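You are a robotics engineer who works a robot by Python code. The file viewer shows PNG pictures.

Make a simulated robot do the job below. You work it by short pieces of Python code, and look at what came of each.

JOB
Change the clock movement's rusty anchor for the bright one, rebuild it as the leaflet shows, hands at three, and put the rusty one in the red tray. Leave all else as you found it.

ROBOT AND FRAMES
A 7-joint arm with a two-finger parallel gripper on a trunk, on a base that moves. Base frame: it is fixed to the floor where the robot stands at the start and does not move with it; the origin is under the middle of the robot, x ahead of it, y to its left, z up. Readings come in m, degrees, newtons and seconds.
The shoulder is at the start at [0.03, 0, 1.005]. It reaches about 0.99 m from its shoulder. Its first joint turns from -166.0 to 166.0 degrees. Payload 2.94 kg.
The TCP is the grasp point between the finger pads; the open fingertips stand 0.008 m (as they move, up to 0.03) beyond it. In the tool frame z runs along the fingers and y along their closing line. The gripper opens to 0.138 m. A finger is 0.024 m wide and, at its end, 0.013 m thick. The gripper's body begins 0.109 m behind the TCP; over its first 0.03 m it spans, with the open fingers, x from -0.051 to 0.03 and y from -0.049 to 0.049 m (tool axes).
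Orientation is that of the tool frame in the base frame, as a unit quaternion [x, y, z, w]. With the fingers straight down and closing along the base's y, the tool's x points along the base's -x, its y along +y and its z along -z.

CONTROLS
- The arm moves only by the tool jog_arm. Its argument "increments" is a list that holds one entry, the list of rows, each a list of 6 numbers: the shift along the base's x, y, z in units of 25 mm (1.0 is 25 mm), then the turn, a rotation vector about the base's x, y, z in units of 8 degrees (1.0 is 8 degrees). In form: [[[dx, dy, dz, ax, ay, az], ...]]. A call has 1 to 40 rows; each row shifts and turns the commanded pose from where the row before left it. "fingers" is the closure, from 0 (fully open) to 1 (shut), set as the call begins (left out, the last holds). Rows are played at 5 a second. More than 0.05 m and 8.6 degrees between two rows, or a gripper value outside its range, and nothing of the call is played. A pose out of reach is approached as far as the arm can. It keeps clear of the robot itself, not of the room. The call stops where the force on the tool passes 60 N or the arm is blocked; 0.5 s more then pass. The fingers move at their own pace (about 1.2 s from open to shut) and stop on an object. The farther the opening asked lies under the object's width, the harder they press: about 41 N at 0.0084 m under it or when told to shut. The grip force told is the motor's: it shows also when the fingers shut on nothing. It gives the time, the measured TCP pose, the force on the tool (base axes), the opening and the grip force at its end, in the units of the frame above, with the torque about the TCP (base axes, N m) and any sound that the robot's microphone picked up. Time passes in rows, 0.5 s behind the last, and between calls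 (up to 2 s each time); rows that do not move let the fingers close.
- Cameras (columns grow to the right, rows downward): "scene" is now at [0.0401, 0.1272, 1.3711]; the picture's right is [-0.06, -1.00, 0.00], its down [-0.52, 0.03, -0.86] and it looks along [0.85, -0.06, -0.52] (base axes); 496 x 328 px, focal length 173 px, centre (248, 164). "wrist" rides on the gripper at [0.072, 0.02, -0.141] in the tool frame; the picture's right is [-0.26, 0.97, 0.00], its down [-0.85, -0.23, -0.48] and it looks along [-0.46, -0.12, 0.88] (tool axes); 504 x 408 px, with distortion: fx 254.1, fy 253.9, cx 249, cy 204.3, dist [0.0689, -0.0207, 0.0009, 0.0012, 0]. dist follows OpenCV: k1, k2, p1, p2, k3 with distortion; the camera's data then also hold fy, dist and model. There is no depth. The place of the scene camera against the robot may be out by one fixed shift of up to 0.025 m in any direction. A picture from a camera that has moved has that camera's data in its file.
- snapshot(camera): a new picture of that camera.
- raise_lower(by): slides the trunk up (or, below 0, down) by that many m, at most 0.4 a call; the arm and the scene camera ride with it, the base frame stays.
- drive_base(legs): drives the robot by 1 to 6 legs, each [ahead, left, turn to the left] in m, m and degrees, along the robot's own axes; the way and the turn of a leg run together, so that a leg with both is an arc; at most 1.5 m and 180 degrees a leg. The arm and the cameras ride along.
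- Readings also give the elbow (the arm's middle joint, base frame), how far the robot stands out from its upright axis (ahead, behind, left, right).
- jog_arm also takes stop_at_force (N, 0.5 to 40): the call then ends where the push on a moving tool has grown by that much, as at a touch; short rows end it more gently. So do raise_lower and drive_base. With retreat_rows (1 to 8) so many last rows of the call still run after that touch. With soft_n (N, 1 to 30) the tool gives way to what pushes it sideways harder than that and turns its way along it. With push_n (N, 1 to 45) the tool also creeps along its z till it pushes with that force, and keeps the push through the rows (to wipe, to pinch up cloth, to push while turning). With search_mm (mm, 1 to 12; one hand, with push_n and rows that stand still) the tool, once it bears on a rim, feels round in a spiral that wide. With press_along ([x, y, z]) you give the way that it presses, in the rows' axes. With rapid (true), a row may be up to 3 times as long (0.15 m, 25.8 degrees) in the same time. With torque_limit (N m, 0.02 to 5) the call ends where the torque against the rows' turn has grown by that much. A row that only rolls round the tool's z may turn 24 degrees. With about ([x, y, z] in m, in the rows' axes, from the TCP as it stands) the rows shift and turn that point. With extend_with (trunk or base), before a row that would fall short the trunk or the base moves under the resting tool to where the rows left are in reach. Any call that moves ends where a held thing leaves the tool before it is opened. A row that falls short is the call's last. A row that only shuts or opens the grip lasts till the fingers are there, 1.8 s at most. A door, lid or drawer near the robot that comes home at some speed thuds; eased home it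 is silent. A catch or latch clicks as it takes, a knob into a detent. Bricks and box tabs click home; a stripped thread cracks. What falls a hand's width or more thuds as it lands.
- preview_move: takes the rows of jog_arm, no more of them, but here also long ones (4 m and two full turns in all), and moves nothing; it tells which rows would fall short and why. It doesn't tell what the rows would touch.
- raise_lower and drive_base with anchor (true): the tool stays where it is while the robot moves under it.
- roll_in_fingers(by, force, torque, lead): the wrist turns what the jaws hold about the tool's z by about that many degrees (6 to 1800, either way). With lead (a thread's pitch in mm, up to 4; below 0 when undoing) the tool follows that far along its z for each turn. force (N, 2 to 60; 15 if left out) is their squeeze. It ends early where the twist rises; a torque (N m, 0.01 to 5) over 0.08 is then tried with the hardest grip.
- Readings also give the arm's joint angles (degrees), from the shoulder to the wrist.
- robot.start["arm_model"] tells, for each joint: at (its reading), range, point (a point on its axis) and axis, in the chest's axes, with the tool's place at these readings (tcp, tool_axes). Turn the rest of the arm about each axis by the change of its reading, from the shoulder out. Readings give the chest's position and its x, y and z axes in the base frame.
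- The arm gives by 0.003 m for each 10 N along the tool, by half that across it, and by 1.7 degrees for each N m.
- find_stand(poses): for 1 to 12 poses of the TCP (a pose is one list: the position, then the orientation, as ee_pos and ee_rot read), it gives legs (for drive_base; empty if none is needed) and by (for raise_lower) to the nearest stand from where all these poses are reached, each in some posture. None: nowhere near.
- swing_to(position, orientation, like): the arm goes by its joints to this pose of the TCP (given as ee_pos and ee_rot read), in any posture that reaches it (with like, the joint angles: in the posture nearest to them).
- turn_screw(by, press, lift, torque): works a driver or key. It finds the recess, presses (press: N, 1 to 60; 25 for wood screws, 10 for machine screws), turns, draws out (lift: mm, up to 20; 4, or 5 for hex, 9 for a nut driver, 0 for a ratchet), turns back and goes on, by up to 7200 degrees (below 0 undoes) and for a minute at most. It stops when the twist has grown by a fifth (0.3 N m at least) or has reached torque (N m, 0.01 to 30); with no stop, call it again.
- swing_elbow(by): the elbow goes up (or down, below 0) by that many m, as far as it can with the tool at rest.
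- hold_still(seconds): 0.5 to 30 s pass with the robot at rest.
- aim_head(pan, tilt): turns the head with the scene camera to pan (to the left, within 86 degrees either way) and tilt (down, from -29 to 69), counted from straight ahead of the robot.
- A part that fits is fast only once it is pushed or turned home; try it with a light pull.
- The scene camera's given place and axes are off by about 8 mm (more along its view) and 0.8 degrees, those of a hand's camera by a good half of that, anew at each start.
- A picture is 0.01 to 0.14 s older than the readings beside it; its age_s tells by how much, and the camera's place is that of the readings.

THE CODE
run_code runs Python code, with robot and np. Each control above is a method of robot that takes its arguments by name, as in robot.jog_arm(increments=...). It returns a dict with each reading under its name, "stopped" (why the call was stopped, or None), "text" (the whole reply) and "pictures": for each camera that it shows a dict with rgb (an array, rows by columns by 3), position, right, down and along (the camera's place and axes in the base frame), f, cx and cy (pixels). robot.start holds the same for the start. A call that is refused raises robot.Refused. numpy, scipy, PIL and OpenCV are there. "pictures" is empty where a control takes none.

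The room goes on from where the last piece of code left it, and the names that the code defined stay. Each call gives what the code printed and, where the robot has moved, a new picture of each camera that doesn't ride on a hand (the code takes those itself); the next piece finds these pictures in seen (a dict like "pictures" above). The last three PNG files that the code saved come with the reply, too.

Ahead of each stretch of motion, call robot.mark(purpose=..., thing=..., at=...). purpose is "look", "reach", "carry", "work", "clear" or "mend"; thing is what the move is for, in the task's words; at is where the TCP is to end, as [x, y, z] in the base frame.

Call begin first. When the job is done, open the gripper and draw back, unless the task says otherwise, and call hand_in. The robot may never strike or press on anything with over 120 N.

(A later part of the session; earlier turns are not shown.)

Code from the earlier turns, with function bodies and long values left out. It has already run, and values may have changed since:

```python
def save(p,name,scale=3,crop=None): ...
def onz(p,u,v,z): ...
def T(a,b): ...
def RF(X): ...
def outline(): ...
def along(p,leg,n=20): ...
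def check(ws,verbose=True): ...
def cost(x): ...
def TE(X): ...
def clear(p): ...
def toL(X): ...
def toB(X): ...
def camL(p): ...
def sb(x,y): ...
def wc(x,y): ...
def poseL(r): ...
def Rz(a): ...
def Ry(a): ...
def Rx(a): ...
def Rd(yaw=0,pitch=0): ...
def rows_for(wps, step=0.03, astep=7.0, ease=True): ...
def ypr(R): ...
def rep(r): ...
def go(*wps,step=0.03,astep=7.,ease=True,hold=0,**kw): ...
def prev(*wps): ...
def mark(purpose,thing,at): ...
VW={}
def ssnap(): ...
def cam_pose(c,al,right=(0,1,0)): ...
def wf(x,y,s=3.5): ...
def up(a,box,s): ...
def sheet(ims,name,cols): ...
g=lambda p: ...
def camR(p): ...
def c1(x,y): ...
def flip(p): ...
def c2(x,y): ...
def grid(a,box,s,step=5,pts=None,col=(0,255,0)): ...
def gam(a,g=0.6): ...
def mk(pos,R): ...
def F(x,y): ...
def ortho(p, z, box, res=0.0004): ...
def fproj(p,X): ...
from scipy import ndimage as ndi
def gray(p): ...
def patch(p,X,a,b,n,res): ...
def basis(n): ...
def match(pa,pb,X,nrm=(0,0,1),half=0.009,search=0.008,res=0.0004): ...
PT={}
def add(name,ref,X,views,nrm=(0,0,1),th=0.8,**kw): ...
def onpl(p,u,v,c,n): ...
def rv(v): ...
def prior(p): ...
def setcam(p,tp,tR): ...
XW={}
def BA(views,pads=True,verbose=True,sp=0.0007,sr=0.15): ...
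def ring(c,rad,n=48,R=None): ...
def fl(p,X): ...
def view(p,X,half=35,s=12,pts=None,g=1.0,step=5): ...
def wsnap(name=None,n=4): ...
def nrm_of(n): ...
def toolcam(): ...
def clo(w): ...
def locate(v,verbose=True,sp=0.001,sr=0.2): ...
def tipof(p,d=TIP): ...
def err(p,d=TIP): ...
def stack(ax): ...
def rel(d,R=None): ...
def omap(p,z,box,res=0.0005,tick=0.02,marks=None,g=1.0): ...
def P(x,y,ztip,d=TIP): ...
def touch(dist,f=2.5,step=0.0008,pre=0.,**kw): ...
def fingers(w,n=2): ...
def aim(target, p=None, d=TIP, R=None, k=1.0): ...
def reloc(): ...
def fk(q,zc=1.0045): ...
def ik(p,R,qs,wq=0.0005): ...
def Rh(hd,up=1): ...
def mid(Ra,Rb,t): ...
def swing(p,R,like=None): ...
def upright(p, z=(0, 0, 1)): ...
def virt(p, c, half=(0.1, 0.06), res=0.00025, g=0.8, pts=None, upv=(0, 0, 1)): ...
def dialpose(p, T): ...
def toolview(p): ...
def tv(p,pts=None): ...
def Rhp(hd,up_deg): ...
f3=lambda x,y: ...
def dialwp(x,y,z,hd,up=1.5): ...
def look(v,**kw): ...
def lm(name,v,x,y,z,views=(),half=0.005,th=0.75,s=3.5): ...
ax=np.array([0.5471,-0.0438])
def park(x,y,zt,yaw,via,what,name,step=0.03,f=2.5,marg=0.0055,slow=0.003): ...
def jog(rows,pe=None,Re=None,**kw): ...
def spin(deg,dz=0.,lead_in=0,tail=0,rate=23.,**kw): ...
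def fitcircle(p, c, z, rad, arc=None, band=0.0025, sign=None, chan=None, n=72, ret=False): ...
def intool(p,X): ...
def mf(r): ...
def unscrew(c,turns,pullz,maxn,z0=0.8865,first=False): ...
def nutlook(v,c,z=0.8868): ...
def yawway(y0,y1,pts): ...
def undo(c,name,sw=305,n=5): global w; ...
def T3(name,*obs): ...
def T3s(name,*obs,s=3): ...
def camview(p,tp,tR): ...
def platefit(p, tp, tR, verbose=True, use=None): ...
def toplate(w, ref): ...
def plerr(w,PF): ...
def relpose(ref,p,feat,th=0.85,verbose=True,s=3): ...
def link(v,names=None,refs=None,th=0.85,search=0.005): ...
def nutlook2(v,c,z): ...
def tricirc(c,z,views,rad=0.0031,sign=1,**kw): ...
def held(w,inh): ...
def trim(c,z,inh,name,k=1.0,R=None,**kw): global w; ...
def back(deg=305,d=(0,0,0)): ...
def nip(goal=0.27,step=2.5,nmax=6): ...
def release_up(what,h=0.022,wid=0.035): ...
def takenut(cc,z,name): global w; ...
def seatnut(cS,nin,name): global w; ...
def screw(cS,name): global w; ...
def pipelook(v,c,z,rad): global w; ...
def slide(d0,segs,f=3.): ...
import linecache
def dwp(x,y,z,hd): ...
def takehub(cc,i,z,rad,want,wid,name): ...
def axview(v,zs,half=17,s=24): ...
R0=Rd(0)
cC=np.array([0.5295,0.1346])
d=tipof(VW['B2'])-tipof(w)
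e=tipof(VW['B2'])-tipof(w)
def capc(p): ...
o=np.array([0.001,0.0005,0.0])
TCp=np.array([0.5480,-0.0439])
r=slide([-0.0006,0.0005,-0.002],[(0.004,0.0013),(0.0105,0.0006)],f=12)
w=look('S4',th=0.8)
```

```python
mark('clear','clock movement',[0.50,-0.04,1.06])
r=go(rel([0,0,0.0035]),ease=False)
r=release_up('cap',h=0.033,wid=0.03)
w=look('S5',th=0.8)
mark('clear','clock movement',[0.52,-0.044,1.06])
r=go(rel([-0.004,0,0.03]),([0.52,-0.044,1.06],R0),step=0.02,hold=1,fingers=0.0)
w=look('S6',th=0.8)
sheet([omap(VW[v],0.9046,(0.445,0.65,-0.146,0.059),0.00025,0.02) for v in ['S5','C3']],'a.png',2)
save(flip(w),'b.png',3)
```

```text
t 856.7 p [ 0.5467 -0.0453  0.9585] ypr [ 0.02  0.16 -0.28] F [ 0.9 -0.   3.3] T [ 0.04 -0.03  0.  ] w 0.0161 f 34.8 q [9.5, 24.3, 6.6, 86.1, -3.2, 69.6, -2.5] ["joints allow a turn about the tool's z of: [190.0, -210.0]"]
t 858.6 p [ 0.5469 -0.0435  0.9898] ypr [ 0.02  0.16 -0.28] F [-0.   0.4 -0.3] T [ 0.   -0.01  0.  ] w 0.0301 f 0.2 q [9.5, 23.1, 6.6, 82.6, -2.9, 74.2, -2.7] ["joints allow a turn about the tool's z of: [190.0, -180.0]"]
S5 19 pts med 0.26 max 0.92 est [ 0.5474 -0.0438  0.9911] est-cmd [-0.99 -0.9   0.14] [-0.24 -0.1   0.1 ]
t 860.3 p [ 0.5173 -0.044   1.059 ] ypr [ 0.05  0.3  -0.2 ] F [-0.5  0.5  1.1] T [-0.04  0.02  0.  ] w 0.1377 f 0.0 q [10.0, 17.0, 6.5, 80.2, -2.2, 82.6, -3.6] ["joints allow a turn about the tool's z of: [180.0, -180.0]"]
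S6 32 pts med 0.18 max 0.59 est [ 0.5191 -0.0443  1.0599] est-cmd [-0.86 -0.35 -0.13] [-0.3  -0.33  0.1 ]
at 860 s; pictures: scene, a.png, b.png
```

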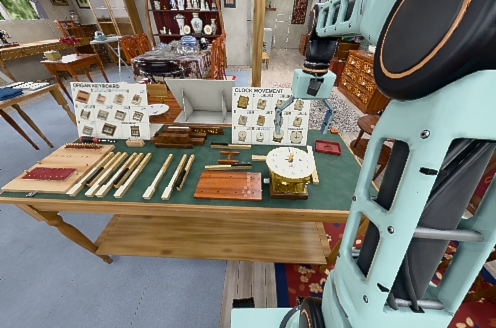

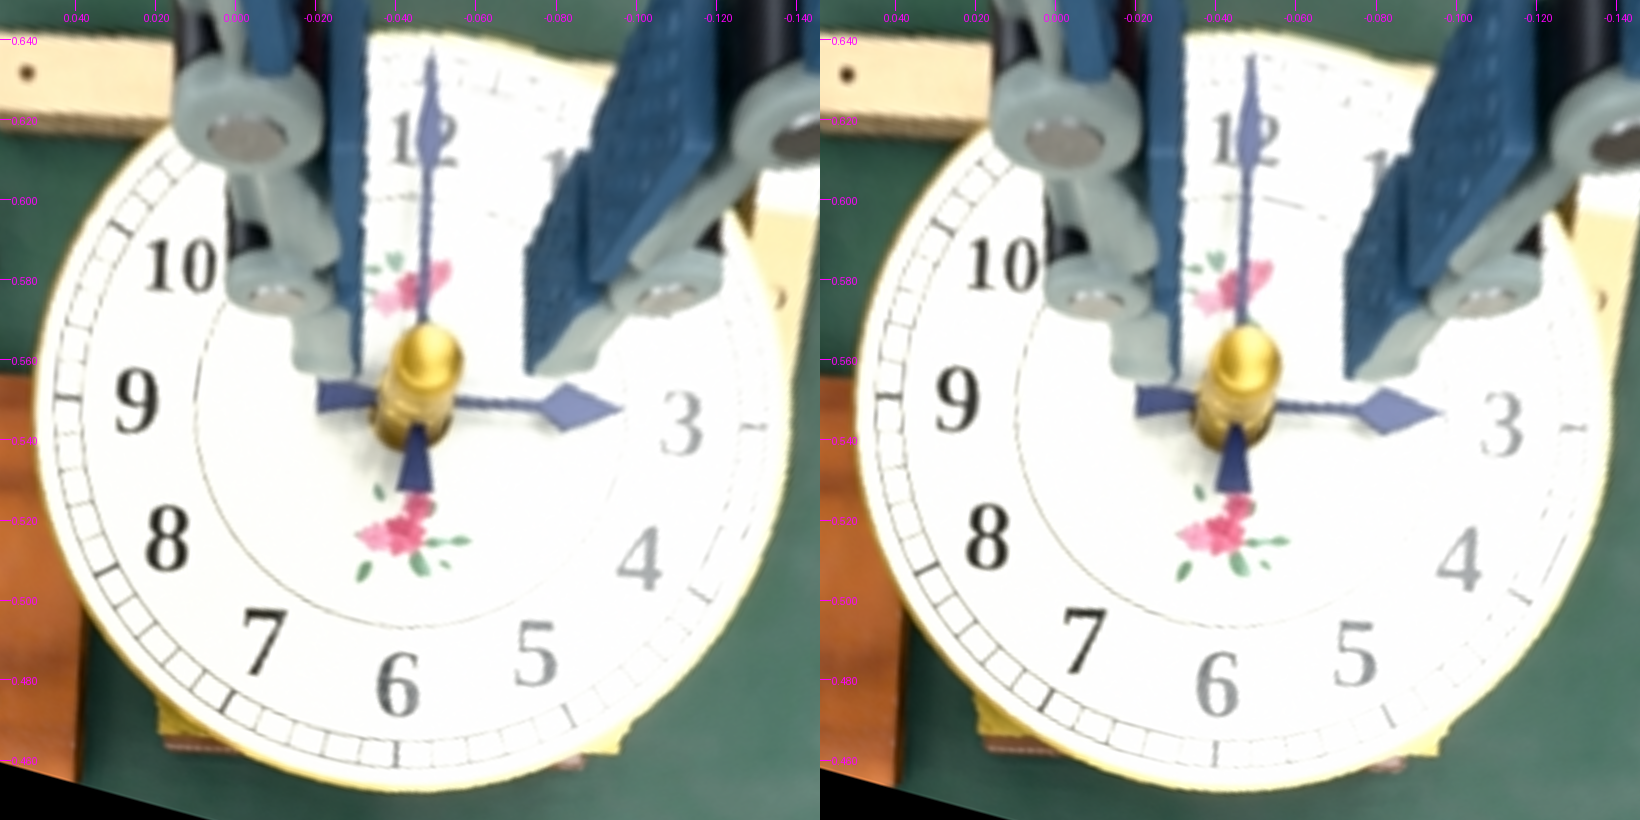

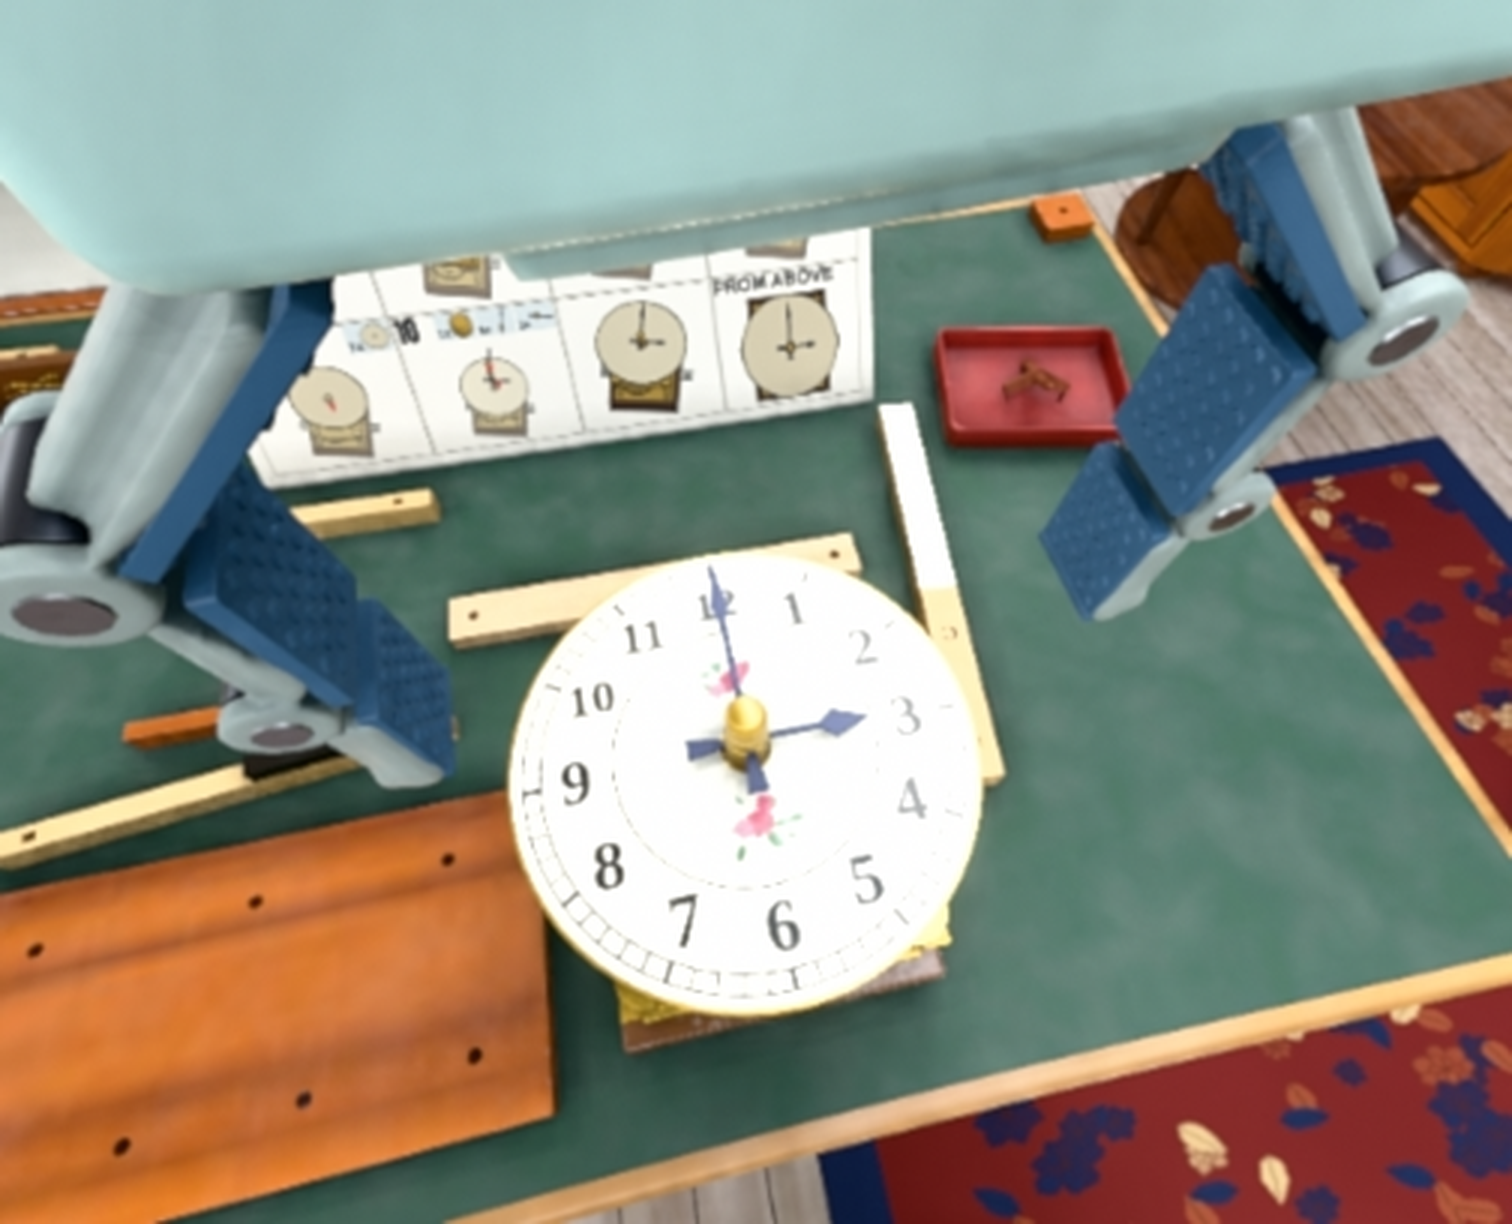

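```python
def handang(p,z,a0,r0,r1):
    img=np.asarray(p['rgb'],np.float32);g=img[...,2]-img[...,0];pts=[]
    u=np.array([np.cos(np.radians(a0)),np.sin(np.radians(a0))]);n=np.array([-u[1],u[0]])
    for rr in np.arange(r0,r1,0.001):
        s=np.arange(-0.007,0.007,0.0002);X=np.c_[ax+rr*u+s[:,None]*n,np.full(len(s),z)];uv=fproj(p,X)
        v=np.clip(ndi.map_coordinates(g,[uv[:,1],uv[:,0]],order=1)-8,0,None)
        if v.sum()>50: pts.append((rr,(v*s).sum()/v.sum()))
    pts=np.array(pts);return a0+np.degrees(np.arctan(np.polyfit(pts[:,0],pts[:,1],1)[0]))
for v in ['S6','S5','C1','C3']:
    print(v,'minute',round(handang(VW[v],0.921,-2.75,0.04,0.075),2),'hour',round(handang(VW[v],0.911,-92.75,0.016,0.045),2))
for n in ['key','keyC','keysq','rail','rail2','bkey','h5','h6','h7','h4','h2']:
    if 'S6' in PT[n]: print(n,np.round((onz(VW['S6'],*PT[n]['S6'],XW[n][2])-XW[n])*1e3,1))
lc=np.array([0.92,0.0,0.935])
virt(VW['L1'],lc,(0.23,0.14),0.00025,1.0)[0].save('a.png')
sheet([omap(VW[v],0.85,(0.45,0.65,-0.125,0.035),0.00022,0.02) for v in ['H0','I7']],'b.png',2)
```

```text
S6 minute -2.81 hour -93.37
S5 minute -2.39 hour -92.96
C1 minute -3.01 hour -92.89
C3 minute -2.69 hour -92.7
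key [-0.2  0.2  0. ]
keyC [ 0.1 -0.4 -0. ]
rail [0.1 0.  0. ]
rail2 [ 0.3 -0.5  0. ]
bkey [ 0.1 -0.1  0. ]
h5 [0.1 0.2 0. ]
h6 [ 0.2 -0.   0. ]
h7 [ 0.3 -0.2  0. ]
h4 [ 0.4 -0.2  0. ]
h2 [0.3 0.1 0. ]
at 860 s; pictures: a.png, b.png
```

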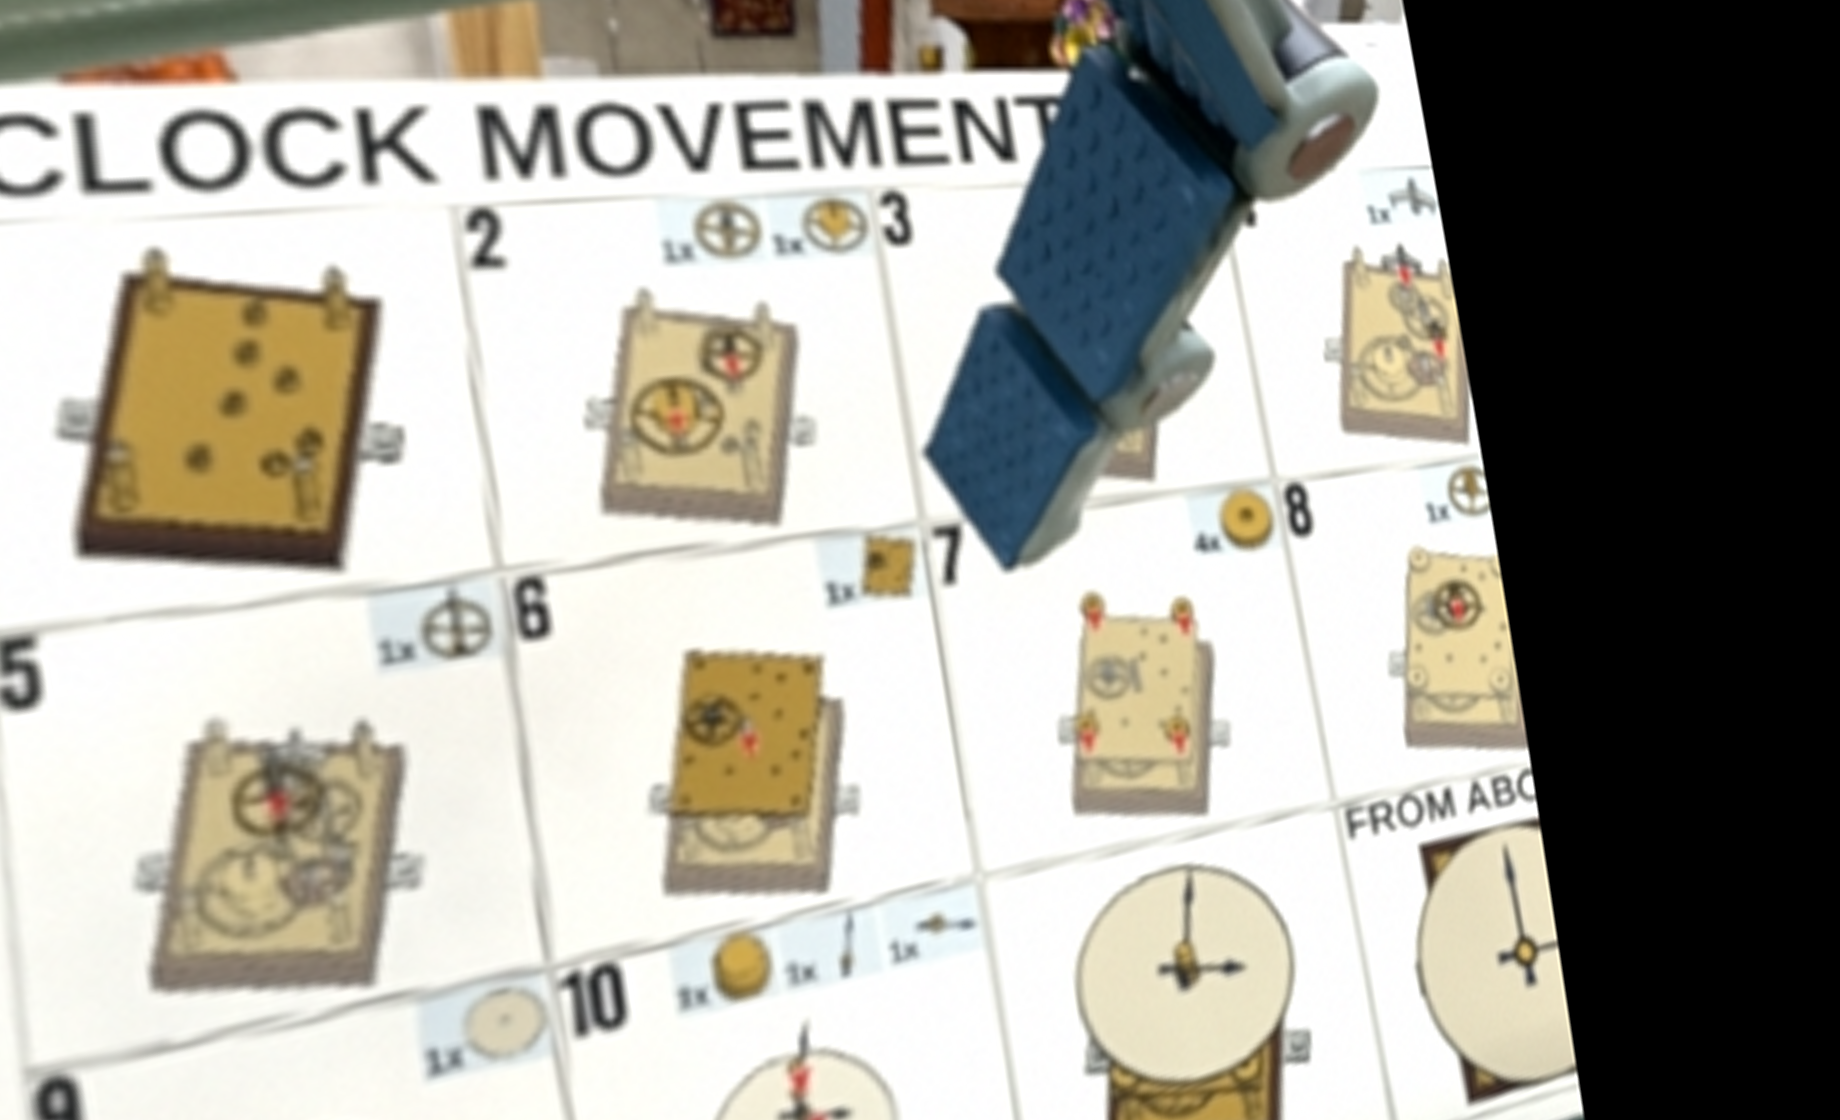

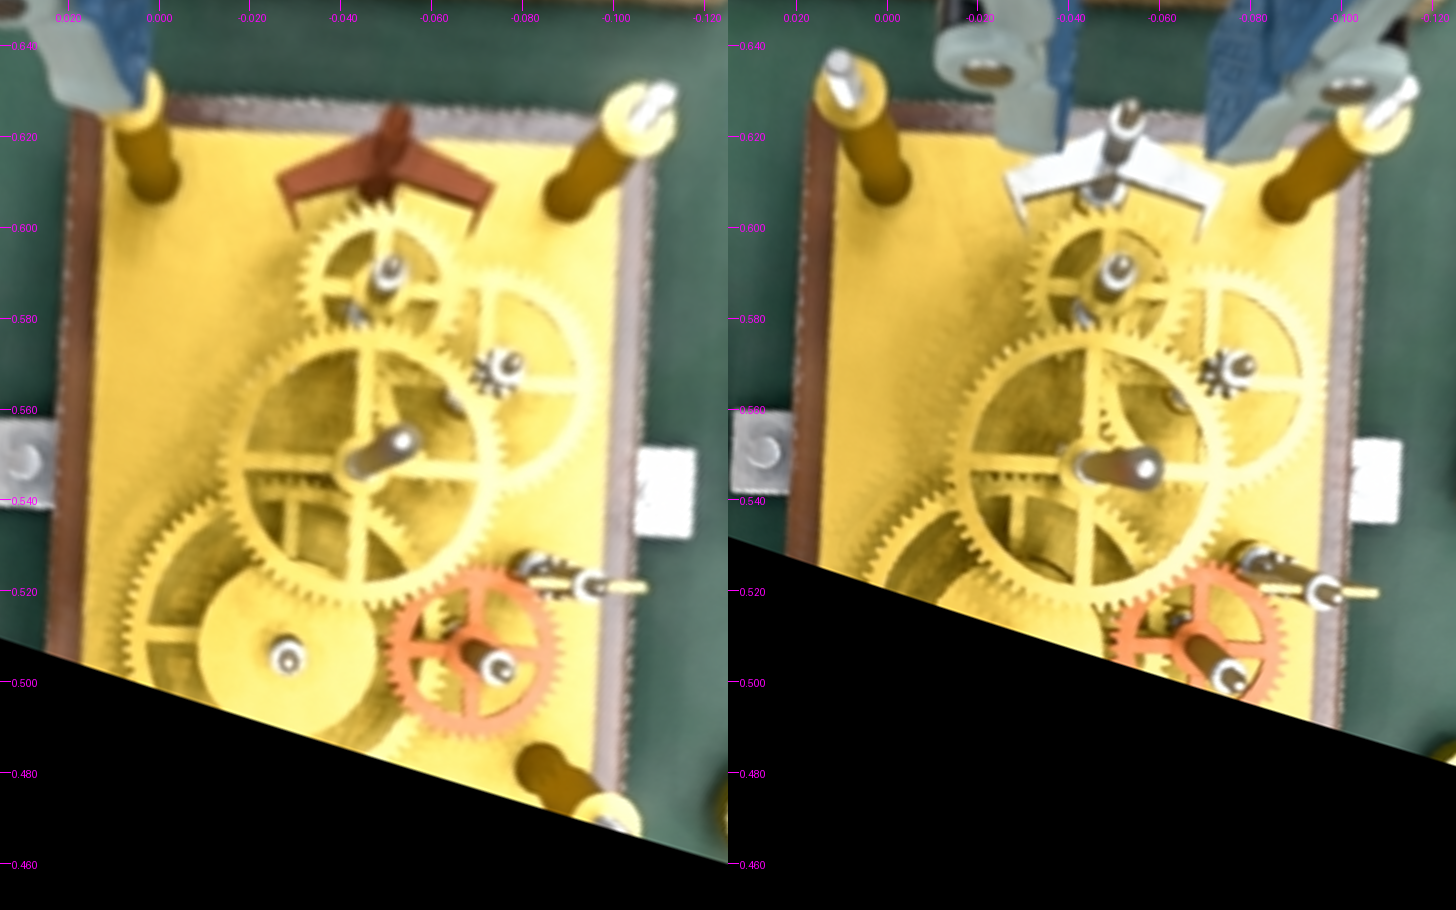

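```python
from PIL import Image
for cam in ("scene","wrist"):
    r = robot.snapshot(camera=cam)
    p = r["pictures"][cam]["rgb"]
    im = Image.fromarray(np.asarray(p).astype(np.uint8))
    im = im.resize((im.width*2, im.height*2), Image.LANCZOS)
    im.save(f"final_{cam}.png")
print(r["text"][:800])
```

```text
taken
at 860 s; pictures: final_scene.png, final_wrist.png
```

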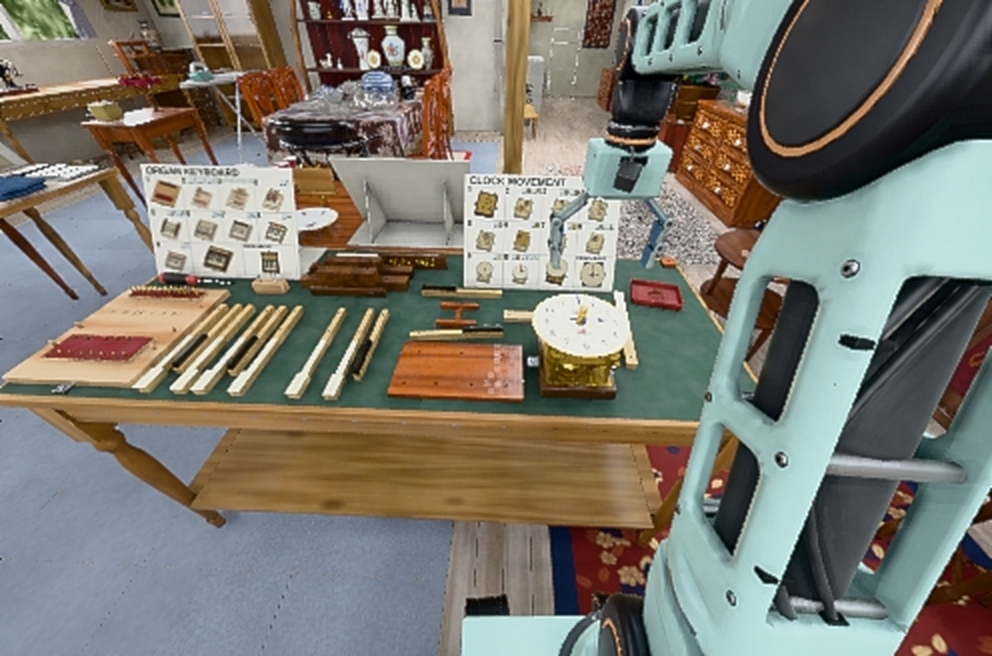

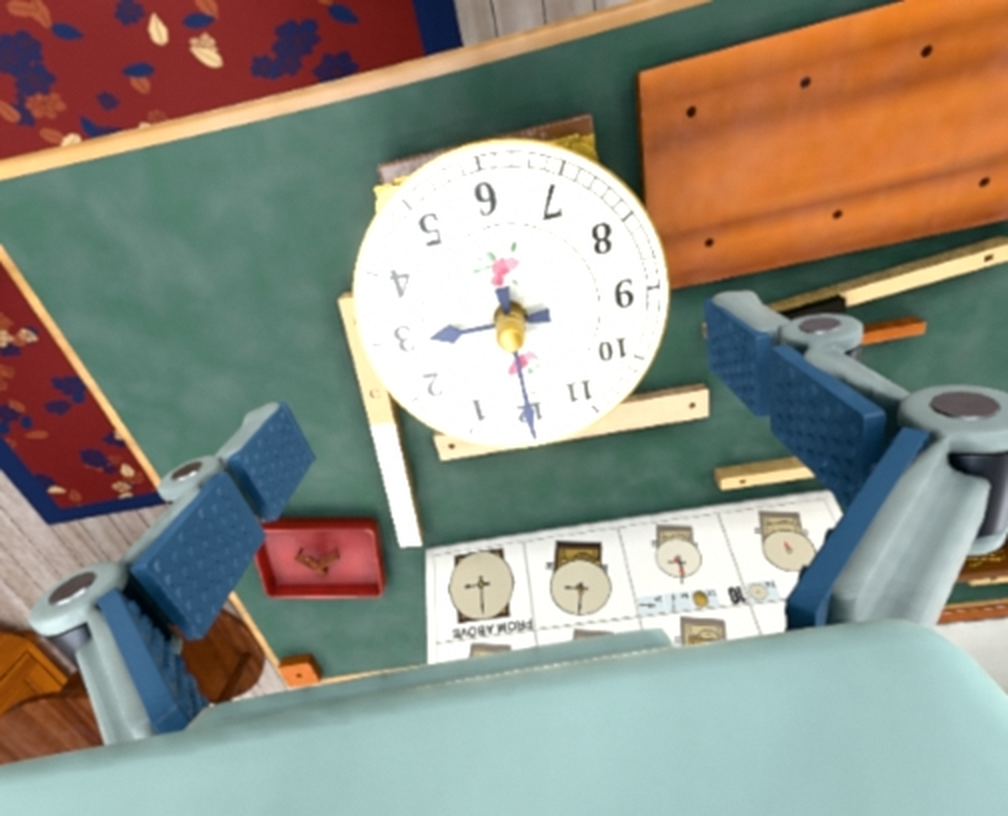

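Request:
hand_in()

```text
Handed in.
```

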